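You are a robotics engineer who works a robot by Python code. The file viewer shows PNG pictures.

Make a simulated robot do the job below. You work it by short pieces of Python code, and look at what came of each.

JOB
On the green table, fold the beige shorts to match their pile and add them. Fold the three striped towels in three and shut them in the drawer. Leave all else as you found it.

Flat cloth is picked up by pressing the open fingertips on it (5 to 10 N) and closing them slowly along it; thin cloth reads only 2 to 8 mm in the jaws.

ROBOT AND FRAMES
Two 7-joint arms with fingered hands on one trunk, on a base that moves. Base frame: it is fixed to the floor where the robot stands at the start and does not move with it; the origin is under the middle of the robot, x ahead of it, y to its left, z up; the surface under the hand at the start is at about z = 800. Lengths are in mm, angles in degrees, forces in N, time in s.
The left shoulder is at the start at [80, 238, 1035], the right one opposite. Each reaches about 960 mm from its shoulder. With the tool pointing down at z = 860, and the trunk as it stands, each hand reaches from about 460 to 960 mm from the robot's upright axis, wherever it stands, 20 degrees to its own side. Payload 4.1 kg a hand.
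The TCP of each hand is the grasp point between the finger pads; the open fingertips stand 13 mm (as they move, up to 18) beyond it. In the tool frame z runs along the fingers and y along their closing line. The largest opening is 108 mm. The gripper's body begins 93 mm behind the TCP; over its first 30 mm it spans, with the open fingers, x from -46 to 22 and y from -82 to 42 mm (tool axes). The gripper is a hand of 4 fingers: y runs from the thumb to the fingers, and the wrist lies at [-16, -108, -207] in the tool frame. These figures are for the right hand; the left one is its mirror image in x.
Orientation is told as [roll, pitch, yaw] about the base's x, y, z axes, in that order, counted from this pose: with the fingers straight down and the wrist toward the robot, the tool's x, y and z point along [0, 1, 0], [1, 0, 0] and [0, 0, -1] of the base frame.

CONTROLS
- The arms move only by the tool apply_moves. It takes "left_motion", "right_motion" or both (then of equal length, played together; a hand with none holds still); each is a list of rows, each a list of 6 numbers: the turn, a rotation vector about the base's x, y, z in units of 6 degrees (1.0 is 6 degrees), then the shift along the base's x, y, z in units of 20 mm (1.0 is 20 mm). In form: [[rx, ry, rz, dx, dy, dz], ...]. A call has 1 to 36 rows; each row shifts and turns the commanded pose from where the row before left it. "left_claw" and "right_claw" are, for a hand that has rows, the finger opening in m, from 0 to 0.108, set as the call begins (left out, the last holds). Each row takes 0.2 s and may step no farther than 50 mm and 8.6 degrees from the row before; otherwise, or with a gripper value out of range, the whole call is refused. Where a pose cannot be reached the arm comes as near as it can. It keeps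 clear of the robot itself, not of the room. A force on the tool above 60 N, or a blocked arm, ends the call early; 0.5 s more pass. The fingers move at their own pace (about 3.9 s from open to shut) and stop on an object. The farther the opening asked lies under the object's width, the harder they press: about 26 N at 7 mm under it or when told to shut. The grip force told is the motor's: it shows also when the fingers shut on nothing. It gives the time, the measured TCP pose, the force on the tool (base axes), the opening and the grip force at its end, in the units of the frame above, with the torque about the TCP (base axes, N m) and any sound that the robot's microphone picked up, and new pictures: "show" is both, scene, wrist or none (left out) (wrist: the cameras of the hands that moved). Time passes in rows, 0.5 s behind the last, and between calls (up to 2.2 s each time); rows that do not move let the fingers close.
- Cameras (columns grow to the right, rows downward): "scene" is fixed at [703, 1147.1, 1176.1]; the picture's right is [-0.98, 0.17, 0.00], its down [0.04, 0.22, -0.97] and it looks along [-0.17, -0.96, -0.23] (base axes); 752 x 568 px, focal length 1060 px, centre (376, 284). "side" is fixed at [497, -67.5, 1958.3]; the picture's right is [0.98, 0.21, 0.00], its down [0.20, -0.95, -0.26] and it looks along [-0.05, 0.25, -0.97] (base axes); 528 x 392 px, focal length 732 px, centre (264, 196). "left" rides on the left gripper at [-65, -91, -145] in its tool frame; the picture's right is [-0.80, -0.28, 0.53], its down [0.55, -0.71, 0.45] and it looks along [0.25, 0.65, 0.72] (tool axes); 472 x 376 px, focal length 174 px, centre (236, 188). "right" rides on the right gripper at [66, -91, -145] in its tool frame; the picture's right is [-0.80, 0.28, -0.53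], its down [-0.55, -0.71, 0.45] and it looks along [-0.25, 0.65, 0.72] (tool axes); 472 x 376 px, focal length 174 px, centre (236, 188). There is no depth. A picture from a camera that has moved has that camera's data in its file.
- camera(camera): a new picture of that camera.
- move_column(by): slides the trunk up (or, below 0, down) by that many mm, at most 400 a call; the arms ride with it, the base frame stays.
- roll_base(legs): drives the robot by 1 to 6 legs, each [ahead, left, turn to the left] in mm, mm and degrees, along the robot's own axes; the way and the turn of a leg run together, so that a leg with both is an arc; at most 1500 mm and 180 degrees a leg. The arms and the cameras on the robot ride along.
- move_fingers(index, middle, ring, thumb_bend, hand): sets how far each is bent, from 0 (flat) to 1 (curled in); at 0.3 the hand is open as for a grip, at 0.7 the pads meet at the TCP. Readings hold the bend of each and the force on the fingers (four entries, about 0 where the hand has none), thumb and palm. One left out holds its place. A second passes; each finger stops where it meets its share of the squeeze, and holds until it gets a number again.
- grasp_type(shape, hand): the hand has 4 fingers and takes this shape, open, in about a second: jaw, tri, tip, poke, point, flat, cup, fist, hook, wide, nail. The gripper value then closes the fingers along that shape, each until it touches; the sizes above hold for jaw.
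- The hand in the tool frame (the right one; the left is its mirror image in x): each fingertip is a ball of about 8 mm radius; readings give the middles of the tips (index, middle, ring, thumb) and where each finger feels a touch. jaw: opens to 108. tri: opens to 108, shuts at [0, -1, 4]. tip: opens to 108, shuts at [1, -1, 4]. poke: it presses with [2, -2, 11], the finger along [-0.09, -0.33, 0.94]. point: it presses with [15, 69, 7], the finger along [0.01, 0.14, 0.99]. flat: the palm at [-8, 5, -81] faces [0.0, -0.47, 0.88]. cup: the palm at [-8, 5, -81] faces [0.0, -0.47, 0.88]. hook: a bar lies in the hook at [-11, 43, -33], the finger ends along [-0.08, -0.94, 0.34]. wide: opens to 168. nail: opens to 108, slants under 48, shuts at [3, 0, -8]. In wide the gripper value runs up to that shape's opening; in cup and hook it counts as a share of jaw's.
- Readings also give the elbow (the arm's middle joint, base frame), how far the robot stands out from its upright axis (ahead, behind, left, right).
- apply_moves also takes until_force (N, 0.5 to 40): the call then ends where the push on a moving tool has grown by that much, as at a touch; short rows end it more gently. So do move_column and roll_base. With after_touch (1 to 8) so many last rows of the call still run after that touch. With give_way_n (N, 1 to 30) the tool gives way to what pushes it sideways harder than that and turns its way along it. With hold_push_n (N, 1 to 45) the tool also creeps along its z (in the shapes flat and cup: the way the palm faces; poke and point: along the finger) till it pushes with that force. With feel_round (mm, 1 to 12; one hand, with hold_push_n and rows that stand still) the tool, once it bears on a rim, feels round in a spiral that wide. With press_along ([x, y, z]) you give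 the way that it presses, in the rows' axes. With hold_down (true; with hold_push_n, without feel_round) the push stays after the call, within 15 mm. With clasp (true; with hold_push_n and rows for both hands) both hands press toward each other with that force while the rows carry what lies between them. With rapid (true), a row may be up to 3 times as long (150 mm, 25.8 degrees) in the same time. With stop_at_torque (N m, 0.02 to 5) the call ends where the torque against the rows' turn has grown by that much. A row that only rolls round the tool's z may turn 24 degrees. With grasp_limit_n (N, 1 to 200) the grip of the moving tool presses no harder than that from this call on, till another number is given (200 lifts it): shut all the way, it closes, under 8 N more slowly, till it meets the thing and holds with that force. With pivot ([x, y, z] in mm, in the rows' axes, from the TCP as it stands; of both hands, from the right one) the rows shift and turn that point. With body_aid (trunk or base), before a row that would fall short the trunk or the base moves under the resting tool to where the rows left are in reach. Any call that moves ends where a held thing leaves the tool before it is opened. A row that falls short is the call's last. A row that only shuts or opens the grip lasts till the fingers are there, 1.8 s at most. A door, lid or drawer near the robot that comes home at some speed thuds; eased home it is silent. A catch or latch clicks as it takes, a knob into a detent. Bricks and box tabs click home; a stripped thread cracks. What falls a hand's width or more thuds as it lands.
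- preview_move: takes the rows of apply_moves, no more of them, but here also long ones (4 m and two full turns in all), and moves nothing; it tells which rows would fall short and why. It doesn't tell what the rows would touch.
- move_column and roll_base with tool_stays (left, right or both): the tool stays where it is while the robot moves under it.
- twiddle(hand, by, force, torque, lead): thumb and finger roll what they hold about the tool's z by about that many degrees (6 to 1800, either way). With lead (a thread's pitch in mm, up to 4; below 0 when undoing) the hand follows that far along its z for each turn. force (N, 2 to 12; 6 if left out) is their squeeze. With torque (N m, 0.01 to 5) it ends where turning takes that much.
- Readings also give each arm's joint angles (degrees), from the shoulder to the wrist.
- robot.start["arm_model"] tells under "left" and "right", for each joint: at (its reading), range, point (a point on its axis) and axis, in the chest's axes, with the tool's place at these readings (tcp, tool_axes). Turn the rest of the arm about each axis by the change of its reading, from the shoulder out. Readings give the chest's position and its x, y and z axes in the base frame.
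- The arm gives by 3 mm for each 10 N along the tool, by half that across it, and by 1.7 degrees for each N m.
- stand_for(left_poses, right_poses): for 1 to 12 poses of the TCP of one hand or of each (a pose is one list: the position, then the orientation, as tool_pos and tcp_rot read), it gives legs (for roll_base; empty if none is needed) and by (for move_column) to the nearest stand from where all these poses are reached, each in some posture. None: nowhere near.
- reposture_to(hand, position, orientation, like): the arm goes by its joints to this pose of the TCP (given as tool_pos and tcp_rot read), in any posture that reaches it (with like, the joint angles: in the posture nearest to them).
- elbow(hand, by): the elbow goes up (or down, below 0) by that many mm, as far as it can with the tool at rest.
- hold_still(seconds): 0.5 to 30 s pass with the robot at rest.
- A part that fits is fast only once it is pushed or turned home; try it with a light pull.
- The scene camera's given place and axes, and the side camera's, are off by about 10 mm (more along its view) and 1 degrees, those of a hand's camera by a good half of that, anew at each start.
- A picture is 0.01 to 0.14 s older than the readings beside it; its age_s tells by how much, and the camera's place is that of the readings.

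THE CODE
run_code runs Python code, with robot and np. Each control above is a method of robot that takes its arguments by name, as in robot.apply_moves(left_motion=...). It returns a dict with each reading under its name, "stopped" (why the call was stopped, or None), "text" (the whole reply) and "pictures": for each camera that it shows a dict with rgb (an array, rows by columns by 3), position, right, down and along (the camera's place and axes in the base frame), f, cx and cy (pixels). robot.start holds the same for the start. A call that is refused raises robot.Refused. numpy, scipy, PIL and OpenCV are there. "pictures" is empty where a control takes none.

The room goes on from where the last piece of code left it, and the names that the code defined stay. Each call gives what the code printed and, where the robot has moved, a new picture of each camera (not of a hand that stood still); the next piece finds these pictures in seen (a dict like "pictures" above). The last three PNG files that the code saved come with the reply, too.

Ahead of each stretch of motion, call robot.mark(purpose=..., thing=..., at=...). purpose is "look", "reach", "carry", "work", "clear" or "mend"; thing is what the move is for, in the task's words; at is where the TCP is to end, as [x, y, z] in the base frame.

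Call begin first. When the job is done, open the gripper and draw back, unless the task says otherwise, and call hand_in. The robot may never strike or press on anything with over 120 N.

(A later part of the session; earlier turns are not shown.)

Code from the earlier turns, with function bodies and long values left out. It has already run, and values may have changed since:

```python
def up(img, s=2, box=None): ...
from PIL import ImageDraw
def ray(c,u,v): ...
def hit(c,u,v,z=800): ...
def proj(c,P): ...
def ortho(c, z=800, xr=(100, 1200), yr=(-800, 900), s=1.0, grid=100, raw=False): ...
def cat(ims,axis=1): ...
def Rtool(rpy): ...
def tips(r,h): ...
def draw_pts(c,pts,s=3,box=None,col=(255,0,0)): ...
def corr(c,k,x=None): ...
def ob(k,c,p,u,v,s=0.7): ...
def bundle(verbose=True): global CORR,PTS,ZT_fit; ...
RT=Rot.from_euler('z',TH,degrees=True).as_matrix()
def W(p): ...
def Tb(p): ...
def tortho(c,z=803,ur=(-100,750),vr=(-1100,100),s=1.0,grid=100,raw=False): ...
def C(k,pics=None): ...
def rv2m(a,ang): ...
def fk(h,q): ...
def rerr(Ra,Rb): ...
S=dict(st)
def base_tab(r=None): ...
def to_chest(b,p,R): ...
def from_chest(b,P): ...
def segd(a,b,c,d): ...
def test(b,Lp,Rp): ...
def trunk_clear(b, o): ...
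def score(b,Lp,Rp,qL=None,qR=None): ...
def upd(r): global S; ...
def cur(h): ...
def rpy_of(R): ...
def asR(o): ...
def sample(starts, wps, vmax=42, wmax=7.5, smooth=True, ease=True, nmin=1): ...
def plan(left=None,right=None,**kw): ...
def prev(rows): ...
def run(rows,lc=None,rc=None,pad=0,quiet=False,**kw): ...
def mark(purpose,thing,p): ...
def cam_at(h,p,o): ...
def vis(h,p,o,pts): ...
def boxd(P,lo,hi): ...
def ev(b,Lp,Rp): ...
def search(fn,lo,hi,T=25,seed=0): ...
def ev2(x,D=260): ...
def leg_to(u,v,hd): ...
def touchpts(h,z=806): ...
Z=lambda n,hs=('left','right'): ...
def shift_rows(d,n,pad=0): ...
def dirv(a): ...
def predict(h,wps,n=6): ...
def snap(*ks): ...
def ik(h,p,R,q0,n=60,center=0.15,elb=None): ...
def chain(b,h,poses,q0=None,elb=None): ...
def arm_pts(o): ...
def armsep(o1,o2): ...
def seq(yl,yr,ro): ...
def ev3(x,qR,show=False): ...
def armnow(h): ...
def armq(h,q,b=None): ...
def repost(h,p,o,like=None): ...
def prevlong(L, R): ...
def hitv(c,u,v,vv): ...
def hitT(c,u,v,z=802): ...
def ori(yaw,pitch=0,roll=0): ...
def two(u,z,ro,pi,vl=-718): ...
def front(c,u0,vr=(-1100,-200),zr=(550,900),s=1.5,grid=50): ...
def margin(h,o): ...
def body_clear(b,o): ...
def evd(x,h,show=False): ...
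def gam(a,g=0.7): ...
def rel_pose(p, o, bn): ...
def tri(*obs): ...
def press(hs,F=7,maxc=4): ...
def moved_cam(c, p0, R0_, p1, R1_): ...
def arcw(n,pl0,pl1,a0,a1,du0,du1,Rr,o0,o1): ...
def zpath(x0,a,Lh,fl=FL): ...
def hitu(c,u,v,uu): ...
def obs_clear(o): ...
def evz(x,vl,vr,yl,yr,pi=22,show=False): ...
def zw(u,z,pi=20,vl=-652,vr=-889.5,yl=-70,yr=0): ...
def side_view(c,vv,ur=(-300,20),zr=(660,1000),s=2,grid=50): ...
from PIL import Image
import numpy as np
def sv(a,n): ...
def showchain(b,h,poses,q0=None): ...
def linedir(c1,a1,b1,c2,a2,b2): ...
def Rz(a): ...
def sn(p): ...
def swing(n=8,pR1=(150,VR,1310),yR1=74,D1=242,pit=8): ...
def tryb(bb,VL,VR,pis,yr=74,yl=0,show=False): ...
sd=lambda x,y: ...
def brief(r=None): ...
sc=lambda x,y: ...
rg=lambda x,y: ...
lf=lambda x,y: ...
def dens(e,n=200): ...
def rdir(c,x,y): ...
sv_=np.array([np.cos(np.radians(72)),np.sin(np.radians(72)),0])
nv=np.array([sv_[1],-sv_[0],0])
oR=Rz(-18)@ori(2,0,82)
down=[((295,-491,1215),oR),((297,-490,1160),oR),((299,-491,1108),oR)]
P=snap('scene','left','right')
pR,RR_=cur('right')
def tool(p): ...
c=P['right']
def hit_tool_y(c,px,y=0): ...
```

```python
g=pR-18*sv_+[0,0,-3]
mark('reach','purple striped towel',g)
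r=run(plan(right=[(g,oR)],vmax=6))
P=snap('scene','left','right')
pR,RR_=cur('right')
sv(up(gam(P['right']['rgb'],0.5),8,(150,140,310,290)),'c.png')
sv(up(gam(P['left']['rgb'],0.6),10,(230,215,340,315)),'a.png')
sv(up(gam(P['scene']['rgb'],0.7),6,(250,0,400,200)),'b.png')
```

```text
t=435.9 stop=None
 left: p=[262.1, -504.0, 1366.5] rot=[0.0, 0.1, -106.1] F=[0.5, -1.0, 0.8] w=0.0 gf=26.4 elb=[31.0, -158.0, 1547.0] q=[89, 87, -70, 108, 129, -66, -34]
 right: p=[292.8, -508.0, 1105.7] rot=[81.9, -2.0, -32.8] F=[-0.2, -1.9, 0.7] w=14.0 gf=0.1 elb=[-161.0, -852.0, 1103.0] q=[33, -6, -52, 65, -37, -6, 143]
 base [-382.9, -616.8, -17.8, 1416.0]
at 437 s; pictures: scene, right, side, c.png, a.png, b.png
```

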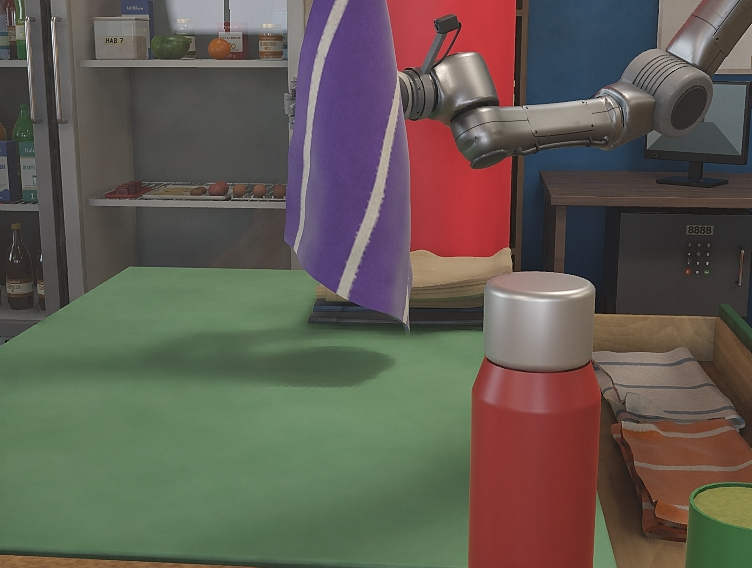

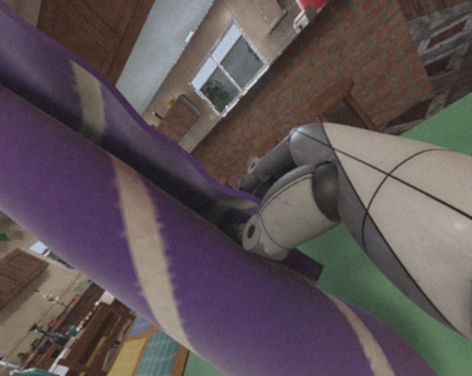

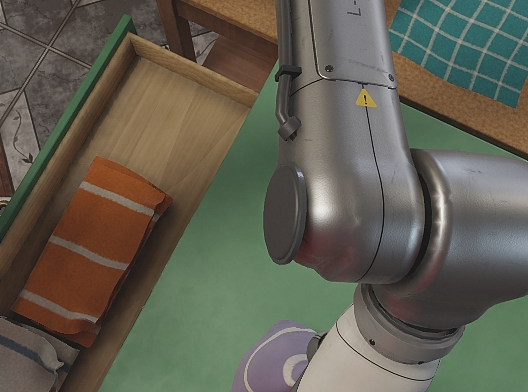

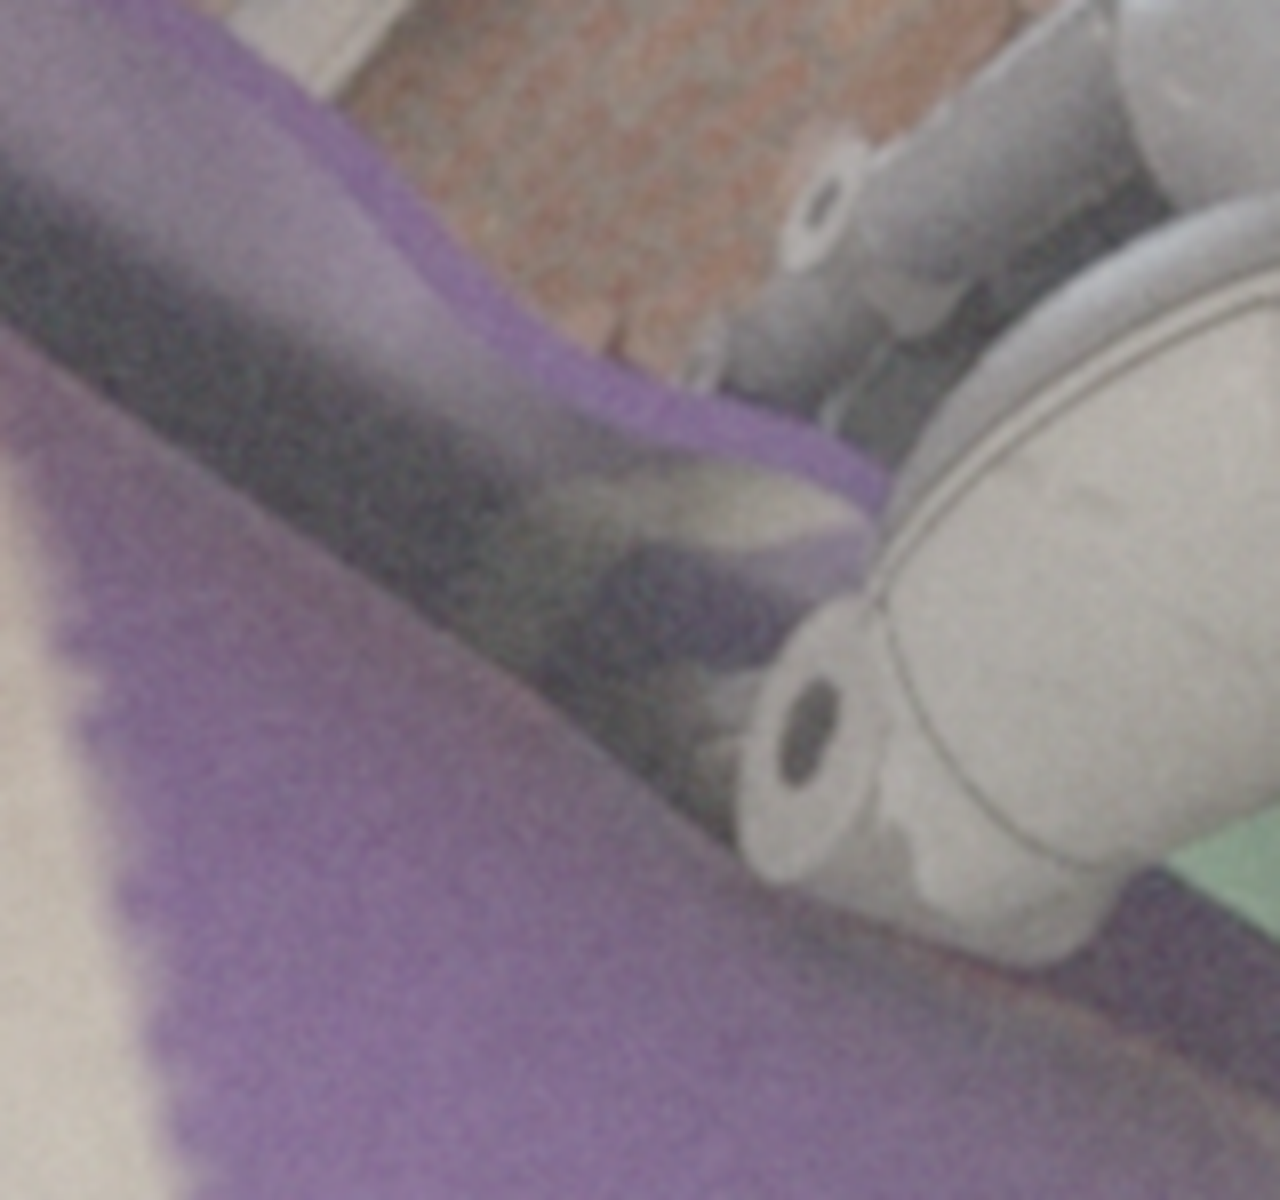

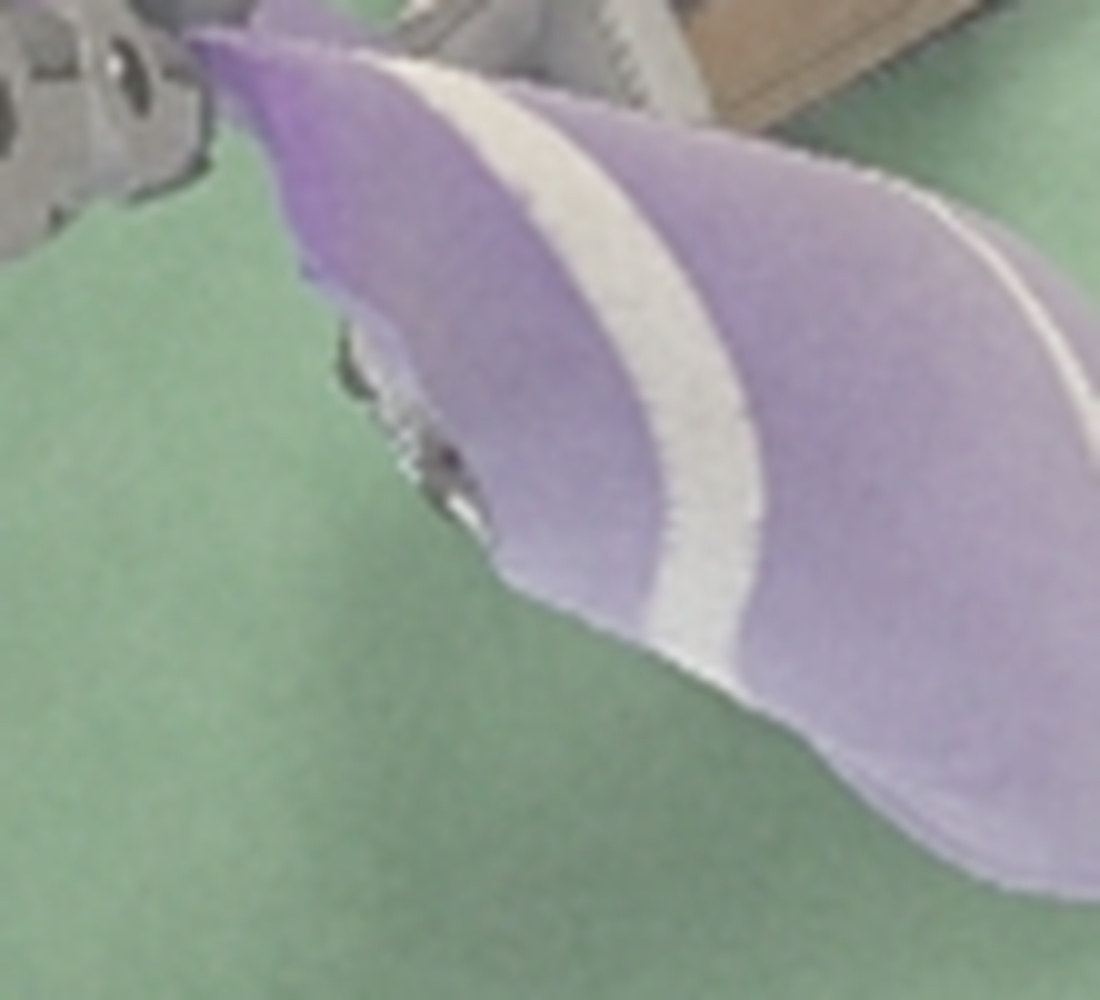

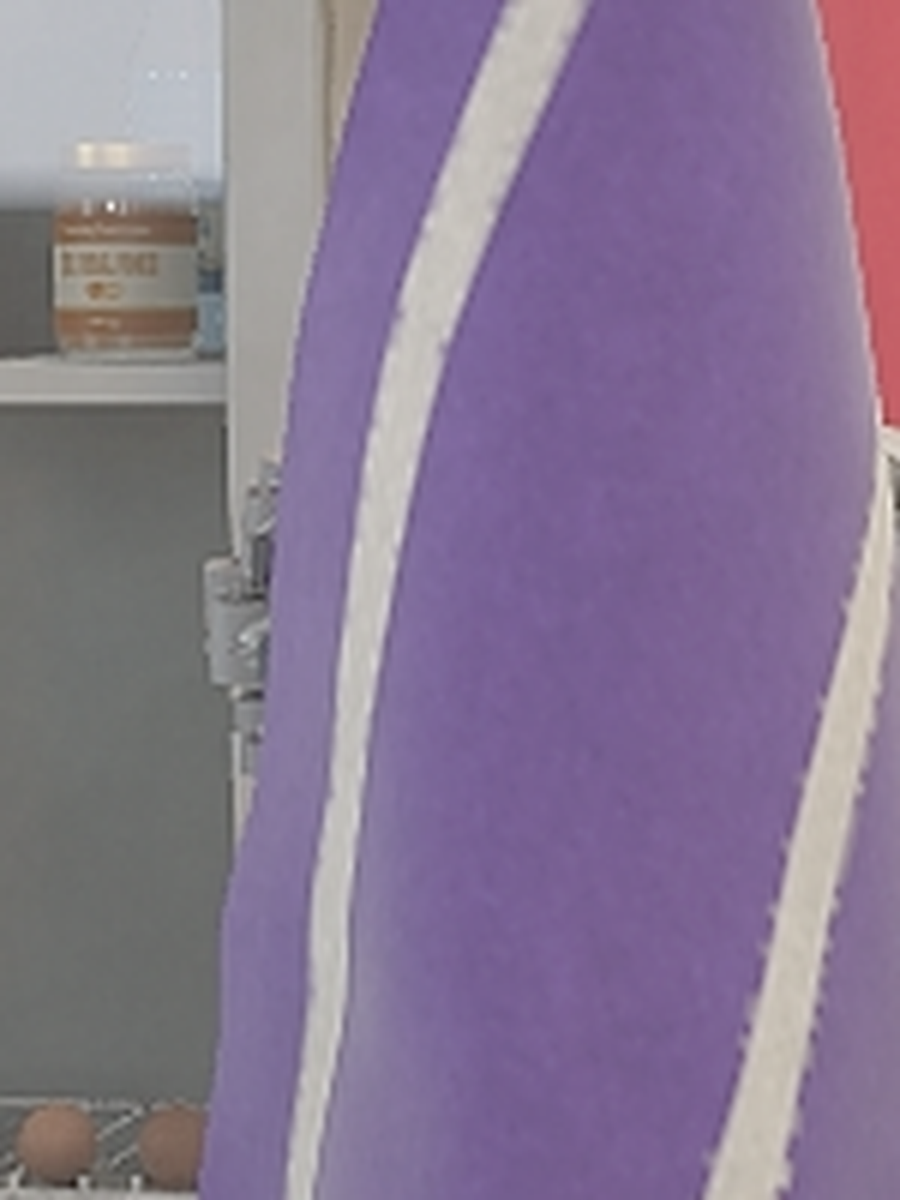

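```python
print(cur('left'),cur('right'),base_tab())
P=snap('scene','side','left','right')
sv(up(P['right']['rgb'],2),'a.png'); sv(P['scene']['rgb'],'b.png'); sv(up(P['side']['rgb'],2),'c.png')
import inspect
```

```text
(array([ 262.1, -504. , 1366.5]), array([[ 1., -0.,  0.],
       [-0., -1.,  0.],
       [ 0., -0., -1.]])) (array([ 292.8, -508. , 1105.7]), array([[ 0. ,  1. ,  0.3],
       [ 0.1, -0.3,  0.9],
       [ 1. ,  0. , -0.1]])) [-382.9 -616.8  -17.8 1416. ]
at 437 s; pictures: a.png, b.png, c.png
```

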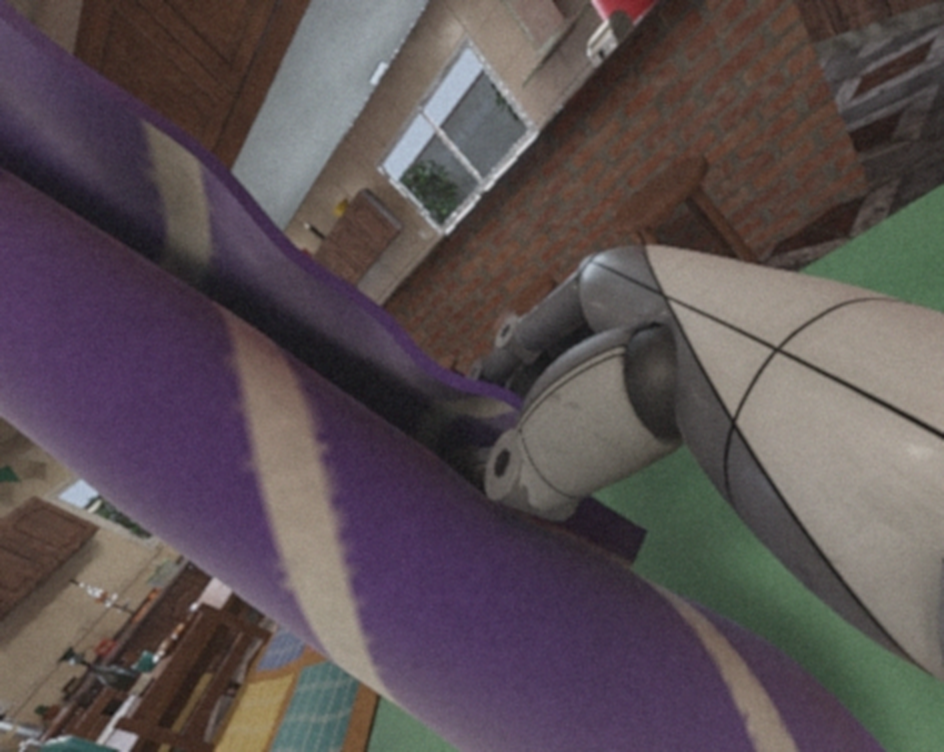

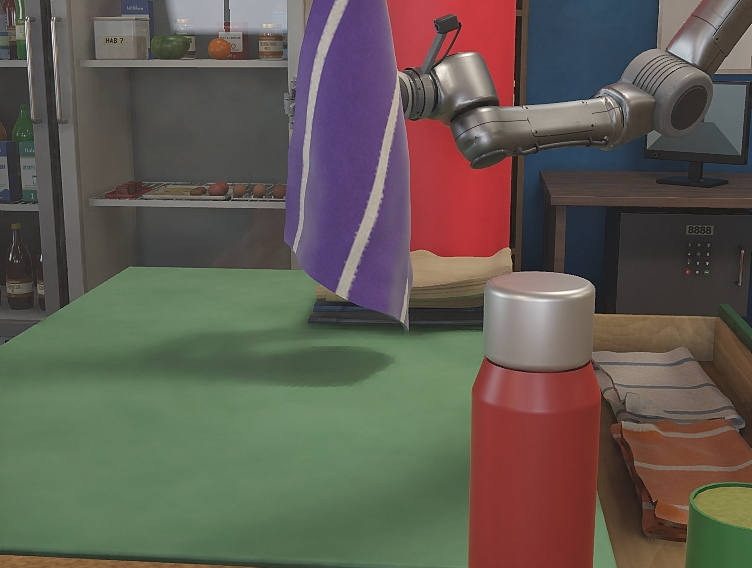

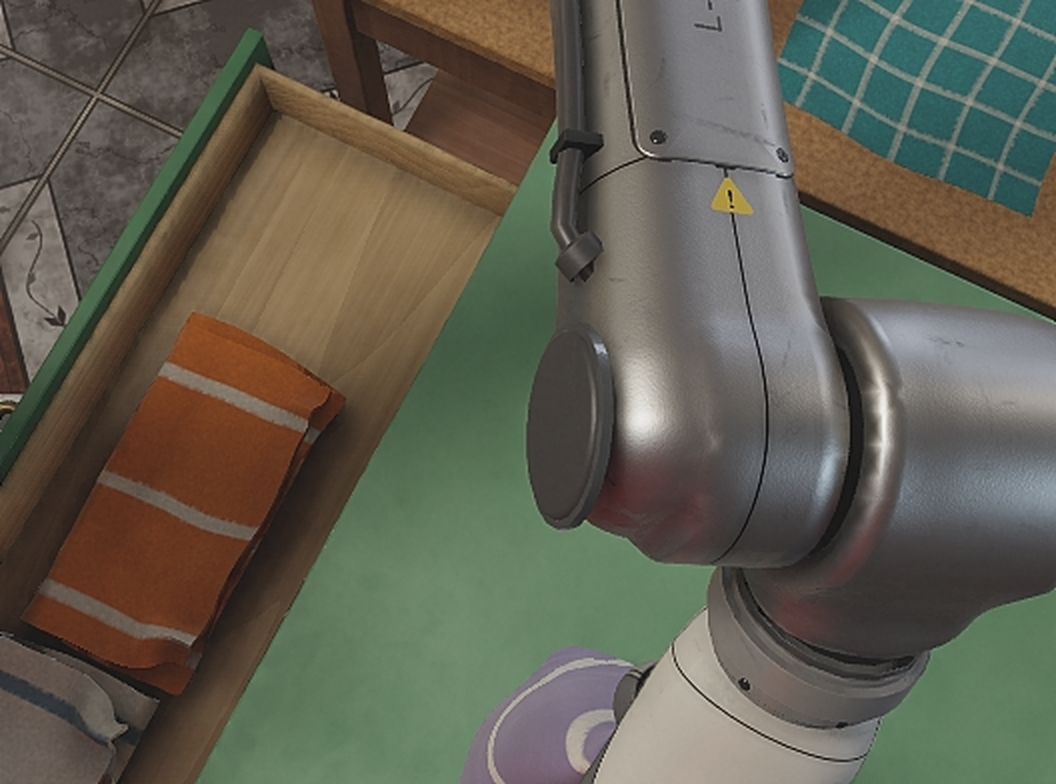

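```python
c=P['right']
print({k:(np.round(v,2) if k!='rgb' else None) for k,v in c.items() if k in('position','right','down','along','f','cx','cy')})
pR_,RR_=cur('right')
def ray_T(c,px):
    d=np.array(c['right'])*(px[0]-c['cx'])/c['f']+np.array(c['down'])*(px[1]-c['cy'])/c['f']+np.array(c['along'])
    o=np.array(Tb(c['position'])); d=RT.T@d
    return o,d
print(RR_.round(2))
sv(up(c['rgb'],5,(190,140,350,310)),'a.png')
print(S['text'][:2500])
```

```text
{'position': array([ 423.2, -136.9, 1184. ]), 'right': array([-0.1, -0.7, -0.7]), 'down': array([-0.4,  0.7, -0.6]), 'along': array([ 0.9,  0.2, -0.3]), 'f': np.float64(174.1), 'cx': np.float64(236.0), 'cy': np.float64(188.0)}
[[ 0.   0.9  0.3]
 [ 0.1 -0.3  0.9]
 [ 1.   0.  -0.1]]
clock: 435.9
left_tool_pos: [541.2, -69.9, 1366.5]
left_tcp_rot: [0.0, 0.1, -106.1]
left_wrist_force: [0.5, -1.0, 0.8]
left_wrist_torque: [0.18, 0.06, -0.06]
left_grip_width: 0.0
left_finger_force: 26.4
left_shape: jaw
left_bend: [0.66, 0.74, 0.72, 0.7]
left_finger forces: [0.0, 0.0, 0.0, 0.1, 0.0, 0.0]
left_fingertips: [[-10.9, 6.2, 5.7], [12.0, -5.4, 1.4], [27.8, -0.9, 0.7], [-1.8, -3.7, 2.7]]
left_joint angles: [89.0, 86.9, -69.7, 108.2, 128.7, -65.5, -33.9]
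left_elbow: [409.0, 325.0, 1547.0]
right_tool_pos: [569.8, -81.8, 1105.7]
right_tcp_rot: [81.9, -2.0, -32.8]
right_wrist_force: [-0.2, -1.9, 0.7]
right_wrist_torque: [-0.36, 0.06, 0.22]
right_grip_width: 14.0
right_finger_force: 0.1
right_shape: jaw
right_bend: [0.65, 0.64, 0.65, 0.66]
right_finger forces: [0.0, 0.1, 0.1, 0.1, 0.0, 0.0]
right_fingertips: [[8.8, 15.1, 5.5], [-9.9, 14.8, 4.2], [-28.6, 15.8, -0.6], [0.5, -15.6, 4.5]]
right_joint angles: [32.6, -5.9, -51.6, 65.3, -37.2, -5.8, 143.0]
right_elbow: [42.0, -295.0, 1103.0]
right joints allow a turn about the tool's z of: [140.0, 0.0]
trunk travel left (down, up): [-923.0, 17.0]
robot x, y, heading: [-110.8, -9.6, -33.0]
stands out: [670.0, 290.0, 640.0, 310.0]
chest position: [-104.1, -10.5, 1416.0]
chest axes: [[0.8385, -0.5449, -0.0038], [0.5449, 0.8385, -0.0022], [0.0044, -0.0002, 1.0]]
stops so far: 1
at 437 s; pictures: a.png
```

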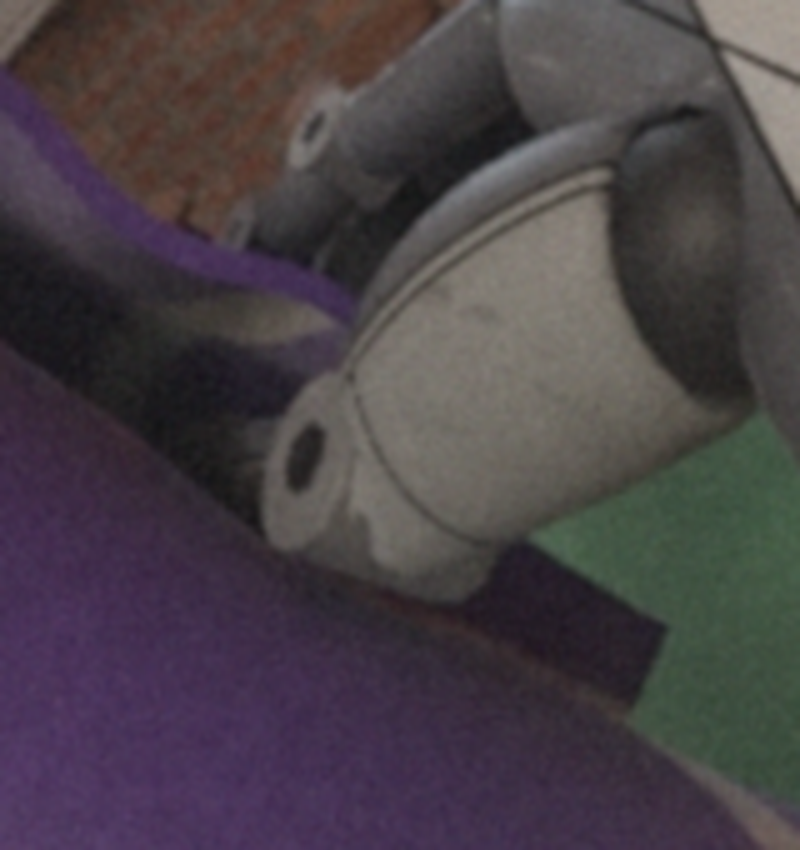

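```python
def ray_tool(c,h,px):
    Rt=Rtool(S[h+'_tcp_rot']); o=Rt.T@(np.array(c['position'])-np.array(S[h+'_tool_pos'])); d=Rt.T@ray(c,*px)
    return o,d
for nm,px in [('corner',(323.6,265.6)),('edge_lo',(296,248.5)),('longedge',(316.5,281)),('edge_up',(260,200)),('edge_up2',(230,189)),('edge_up3',(200,164))]:
    o,d=ray_tool(c,'right',px)
    print(nm,[ (o+d*(y-o[1])/d[1]).round(0).tolist() for y in(-30,-20,-10,0,10,20)])
```

```text
corner [[-52.0, -30.0, -52.0], [-71.0, -20.0, -38.0], [-90.0, -10.0, -25.0], [-109.0, 0.0, -11.0], [-128.0, 10.0, 3.0], [-147.0, 20.0, 17.0]]
edge_lo [[-24.0, -30.0, -51.0], [-39.0, -20.0, -37.0], [-53.0, -10.0, -23.0], [-67.0, 0.0, -9.0], [-82.0, 10.0, 5.0], [-96.0, 20.0, 19.0]]
longedge [[-76.0, -30.0, -27.0], [-99.0, -20.0, -9.0], [-122.0, -10.0, 9.0], [-144.0, 0.0, 27.0], [-167.0, 10.0, 44.0], [-190.0, 20.0, 62.0]]
edge_up [[25.0, -30.0, -71.0], [19.0, -20.0, -60.0], [13.0, -10.0, -49.0], [6.0, 0.0, -39.0], [0.0, 10.0, -28.0], [-6.0, 20.0, -17.0]]
edge_up2 [[41.0, -30.0, -64.0], [38.0, -20.0, -52.0], [34.0, -10.0, -40.0], [31.0, 0.0, -29.0], [27.0, 10.0, -17.0], [24.0, 20.0, -5.0]]
edge_up3 [[62.0, -30.0, -67.0], [62.0, -20.0, -56.0], [62.0, -10.0, -44.0], [62.0, 0.0, -33.0], [62.0, 10.0, -22.0], [62.0, 20.0, -10.0]]
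at 437 s; pictures: none, as the robot has not moved
```

```python
p0,_=cur('right'); print(sv_,nv)
pn=p0-22*np.r_[sv_[:2],0]+np.array([0,0,-16])+3*np.r_[nv[:2],0]
mark('reach','purple towel second corner',pn)
r=run(plan(right=[(pn,oR)],vmax=8),rc=18,pad=1)
P2=snap('right','scene'); c=P2['right']
sv(up(c['rgb'],5,(190,140,350,310)),'a.png'); sv(up(c['rgb'],2),'b.png')
```

```text
[0.3 1.  0. ] [ 1.  -0.3  0. ]
t=439.1 stop=None
 left: p=[262.2, -503.9, 1366.4] rot=[0.0, 0.1, -106.1] F=[0.7, -1.0, 0.4] w=0.0 gf=26.3 elb=[31.0, -158.0, 1547.0] q=[89, 87, -70, 108, 129, -66, -34]
 right: p=[289.1, -529.3, 1089.7] rot=[81.9, -2.0, -32.8] F=[1.2, -1.9, 0.4] w=16.6 gf=0.0 elb=[-172.0, -860.0, 1095.0] q=[30, -4, -50, 66, -37, -3, 142]
 base [-382.9, -616.8, -17.8, 1416.0]
at 439 s; pictures: scene, right, side, a.png, b.png
```

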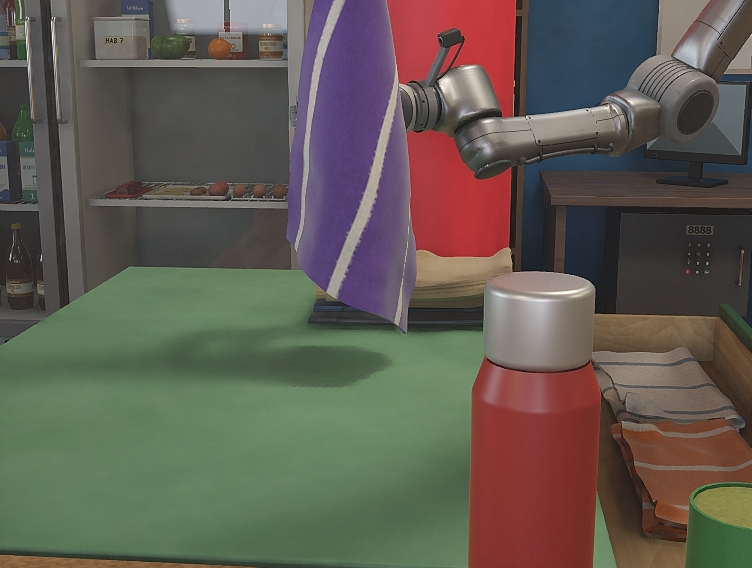

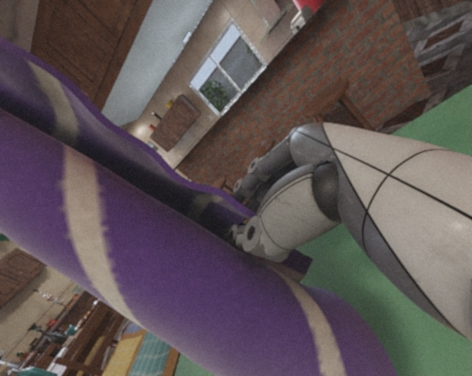

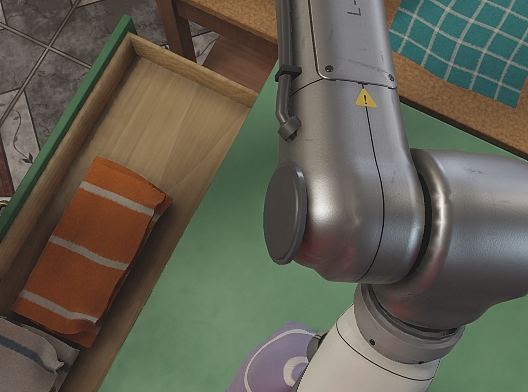

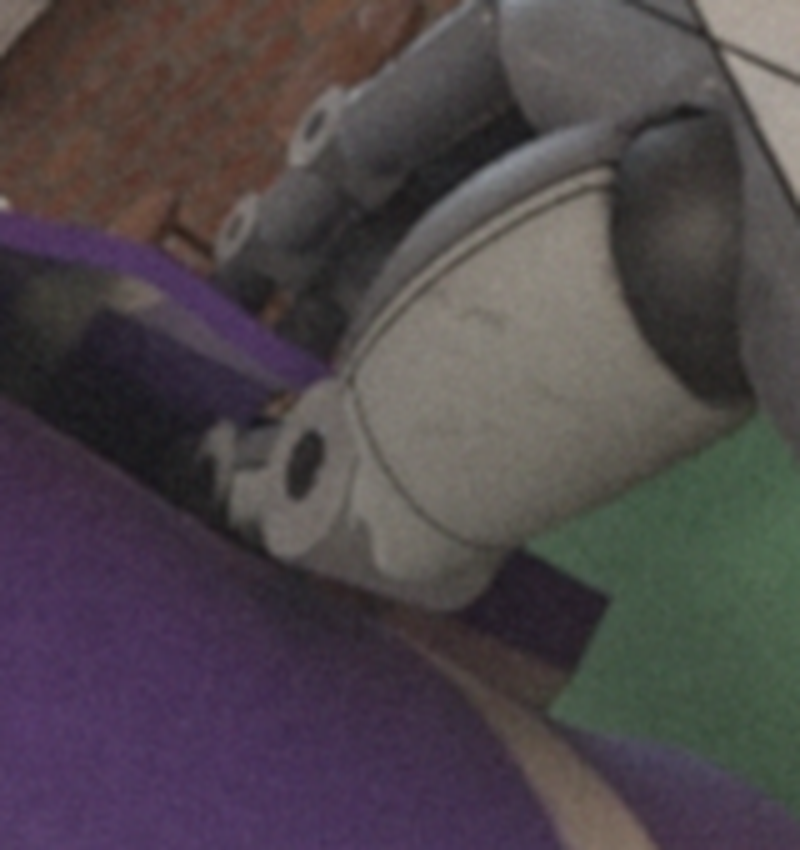

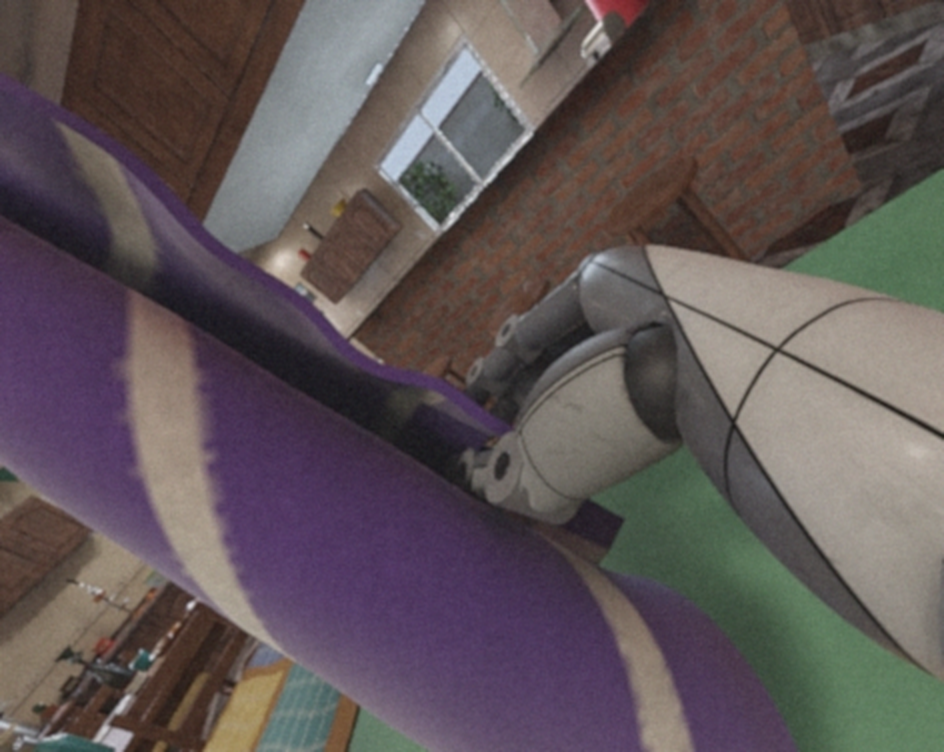

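```python
for nm,px in [('corner',(312,260)),('edge_lo',(295,250)),('longedge',(300,281)),('edge_up',(255,214)),('edge_up2',(238,203)),('stripe',(220,193))]:
    o,d=ray_tool(c,'right',px)
    print(nm,[ (o+d*(y-o[1])/d[1]).round(0).tolist() for y in(-30,-20,-10,0,10,20)])
T_=tips(S,'right'); print(proj(c,T_).round(1))
img=Image.fromarray(gam(c['rgb'],0.6) if True else c['rgb']).resize((472*5,376*5),Image.BICUBIC); dr=ImageDraw.Draw(img)
for q_ in proj(c,T_): 
    rr=8*174/q_[2]*5; dr.ellipse([q_[0]*5-rr,q_[1]*5-rr,q_[0]*5+rr,q_[1]*5+rr],outline=(255,255,0))
sv(np.array(img.crop((180*5,150*5,340*5,300*5))),'a.png')
```

```text
corner [[-42.0, -30.0, -50.0], [-60.0, -20.0, -36.0], [-77.0, -10.0, -22.0], [-94.0, 0.0, -7.0], [-112.0, 10.0, 7.0], [-129.0, 20.0, 21.0]]
edge_lo [[-26.0, -30.0, -49.0], [-41.0, -20.0, -34.0], [-55.0, -10.0, -20.0], [-70.0, 0.0, -6.0], [-85.0, 10.0, 9.0], [-99.0, 20.0, 23.0]]
longedge [[-74.0, -30.0, -11.0], [-97.0, -20.0, 10.0], [-119.0, -10.0, 31.0], [-142.0, 0.0, 51.0], [-165.0, 10.0, 72.0], [-187.0, 20.0, 92.0]]
edge_up [[18.0, -30.0, -58.0], [11.0, -20.0, -45.0], [3.0, -10.0, -32.0], [-4.0, 0.0, -19.0], [-11.0, 10.0, -6.0], [-19.0, 20.0, 7.0]]
edge_up2 [[31.0, -30.0, -57.0], [26.0, -20.0, -45.0], [21.0, -10.0, -32.0], [15.0, 0.0, -19.0], [10.0, 10.0, -6.0], [5.0, 20.0, 7.0]]
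stripe [[43.0, -30.0, -56.0], [40.0, -20.0, -43.0], [37.0, -10.0, -29.0], [34.0, 0.0, -16.0], [30.0, 10.0, -3.0], [27.0, 20.0, 10.0]]
[[235.3 202.3 184.2]
 [249.5 211.3 188.2]
 [264.6 218.5 190.6]
 [233.2 234.6 163.6]]
at 439 s; pictures: a.png
```

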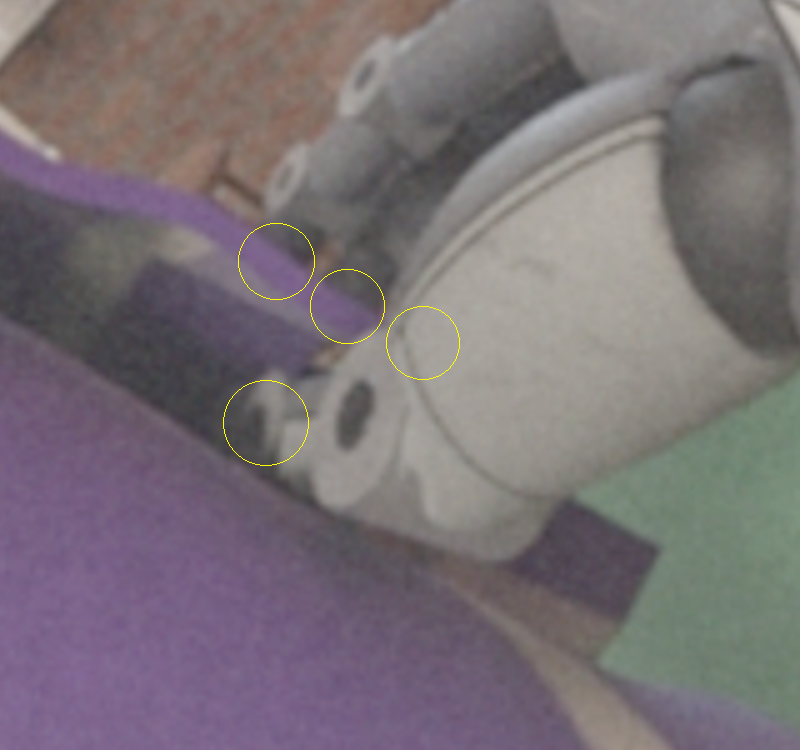

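```python
p0,_=cur('right'); pn=p0+np.array([0,0,14])+2*np.r_[sv_[:2],0]
mark('reach','purple towel second corner',pn)
r=run(plan(right=[(pn,oR)],vmax=8),rc=13,pad=1)
c=snap('right')['right']
def tipview(c,h,box=(180,150,340,300),g=0.6):
    T_=tips(S,h)
    img=Image.fromarray(gam(c['rgb'],g)).resize((472*5,376*5),Image.BICUBIC); dr=ImageDraw.Draw(img)
    for q_ in proj(c,T_): 
        rr=8*174/q_[2]*5; dr.ellipse([q_[0]*5-rr,q_[1]*5-rr,q_[0]*5+rr,q_[1]*5+rr],outline=(255,255,0))
    return np.array(img.crop([5*x for x in box]))
sv(tipview(c,'right'),'a.png')
```

```text
t=440.5 stop=None
 left: p=[262.1, -504.0, 1366.5] rot=[0.0, 0.1, -106.1] F=[0.9, -0.8, 0.5] w=0.0 gf=25.8 elb=[31.0, -158.0, 1547.0] q=[89, 87, -70, 108, 129, -66, -34]
 right: p=[289.4, -527.8, 1103.9] rot=[82.3, -1.7, -32.9] F=[0.9, -4.3, -1.4] w=10.4 gf=1.4 elb=[-165.0, -870.0, 1099.0] q=[32, -3, -52, 68, -36, -6, 143]
 base [-382.9, -616.8, -17.8, 1416.0]
at 441 s; pictures: scene, right, side, a.png
```

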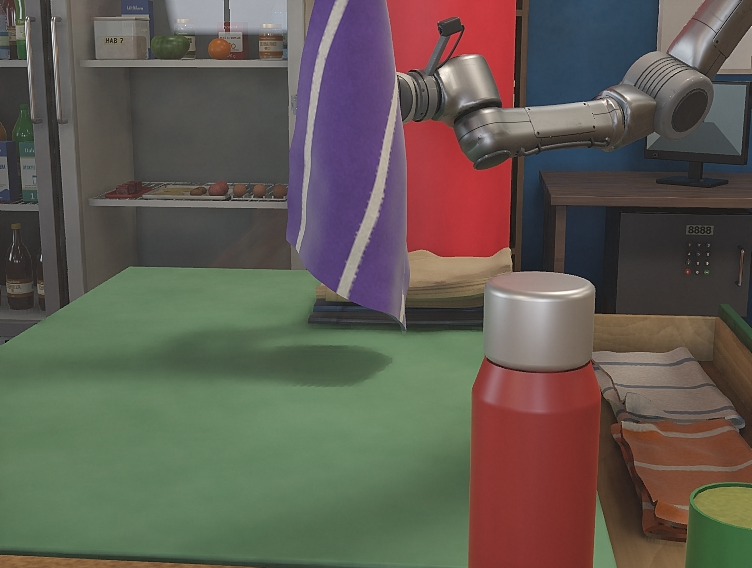

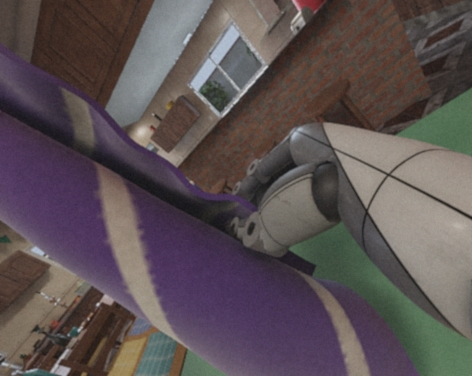

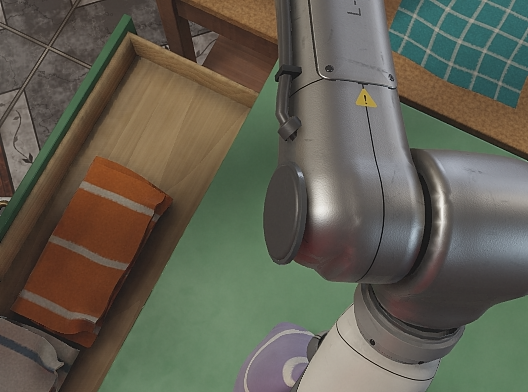

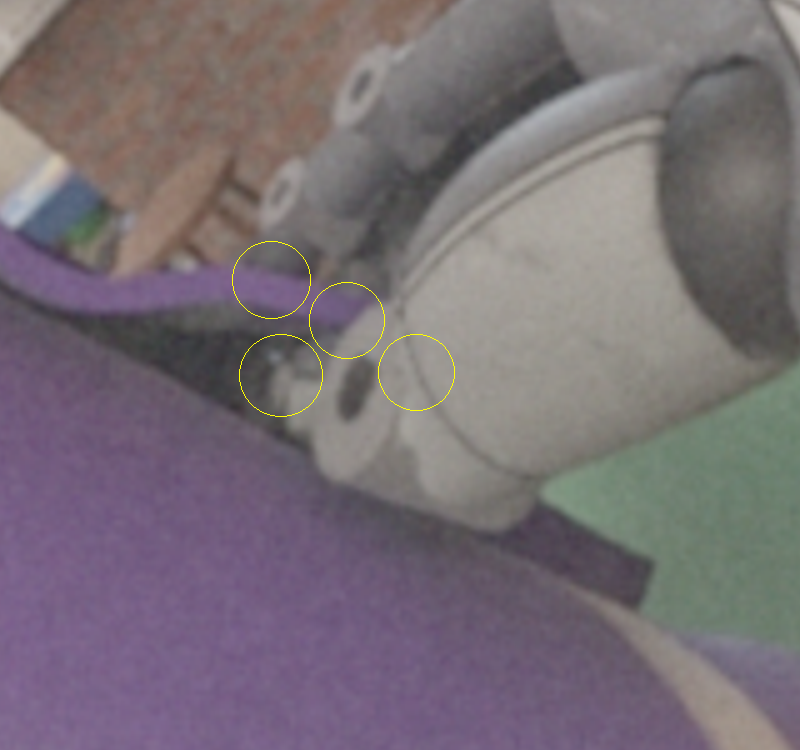

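```python
mark('reach','purple towel second corner',cur('right')[0])
r=run(Z(4,('right',)),rc=0)
print(S['right_fingertips'],S['right_finger forces'],S['right_bend'])
c=snap('right')['right']; sv(tipview(c,'right'),'a.png')
```

```text
t=442.7 stop=None
 left: p=[262.2, -504.0, 1366.5] rot=[0.0, 0.1, -106.1] F=[0.8, -0.9, 0.4] w=0.0 gf=26.0 elb=[31.0, -158.0, 1547.0] q=[89, 87, -70, 108, 129, -66, -34]
 right: p=[289.4, -527.9, 1103.8] rot=[82.3, -1.7, -32.9] F=[1.0, -4.1, -1.1] w=3.2 gf=26.3 elb=[-165.0, -870.0, 1099.0] q=[32, -3, -52, 68, -36, -6, 143]
 base [-382.9, -616.8, -17.8, 1416.0]
[[6.9, 10.1, 4.1], [-9.8, 8.6, 3.7], [-28.0, 5.1, 1.1], [2.1, -4.9, 1.8]] [0.1, 0.0, 0.1, 0.1, 0.0, 0.1] [0.69, 0.7, 0.71, 0.7]
at 443 s; pictures: scene, right, side, a.png
```

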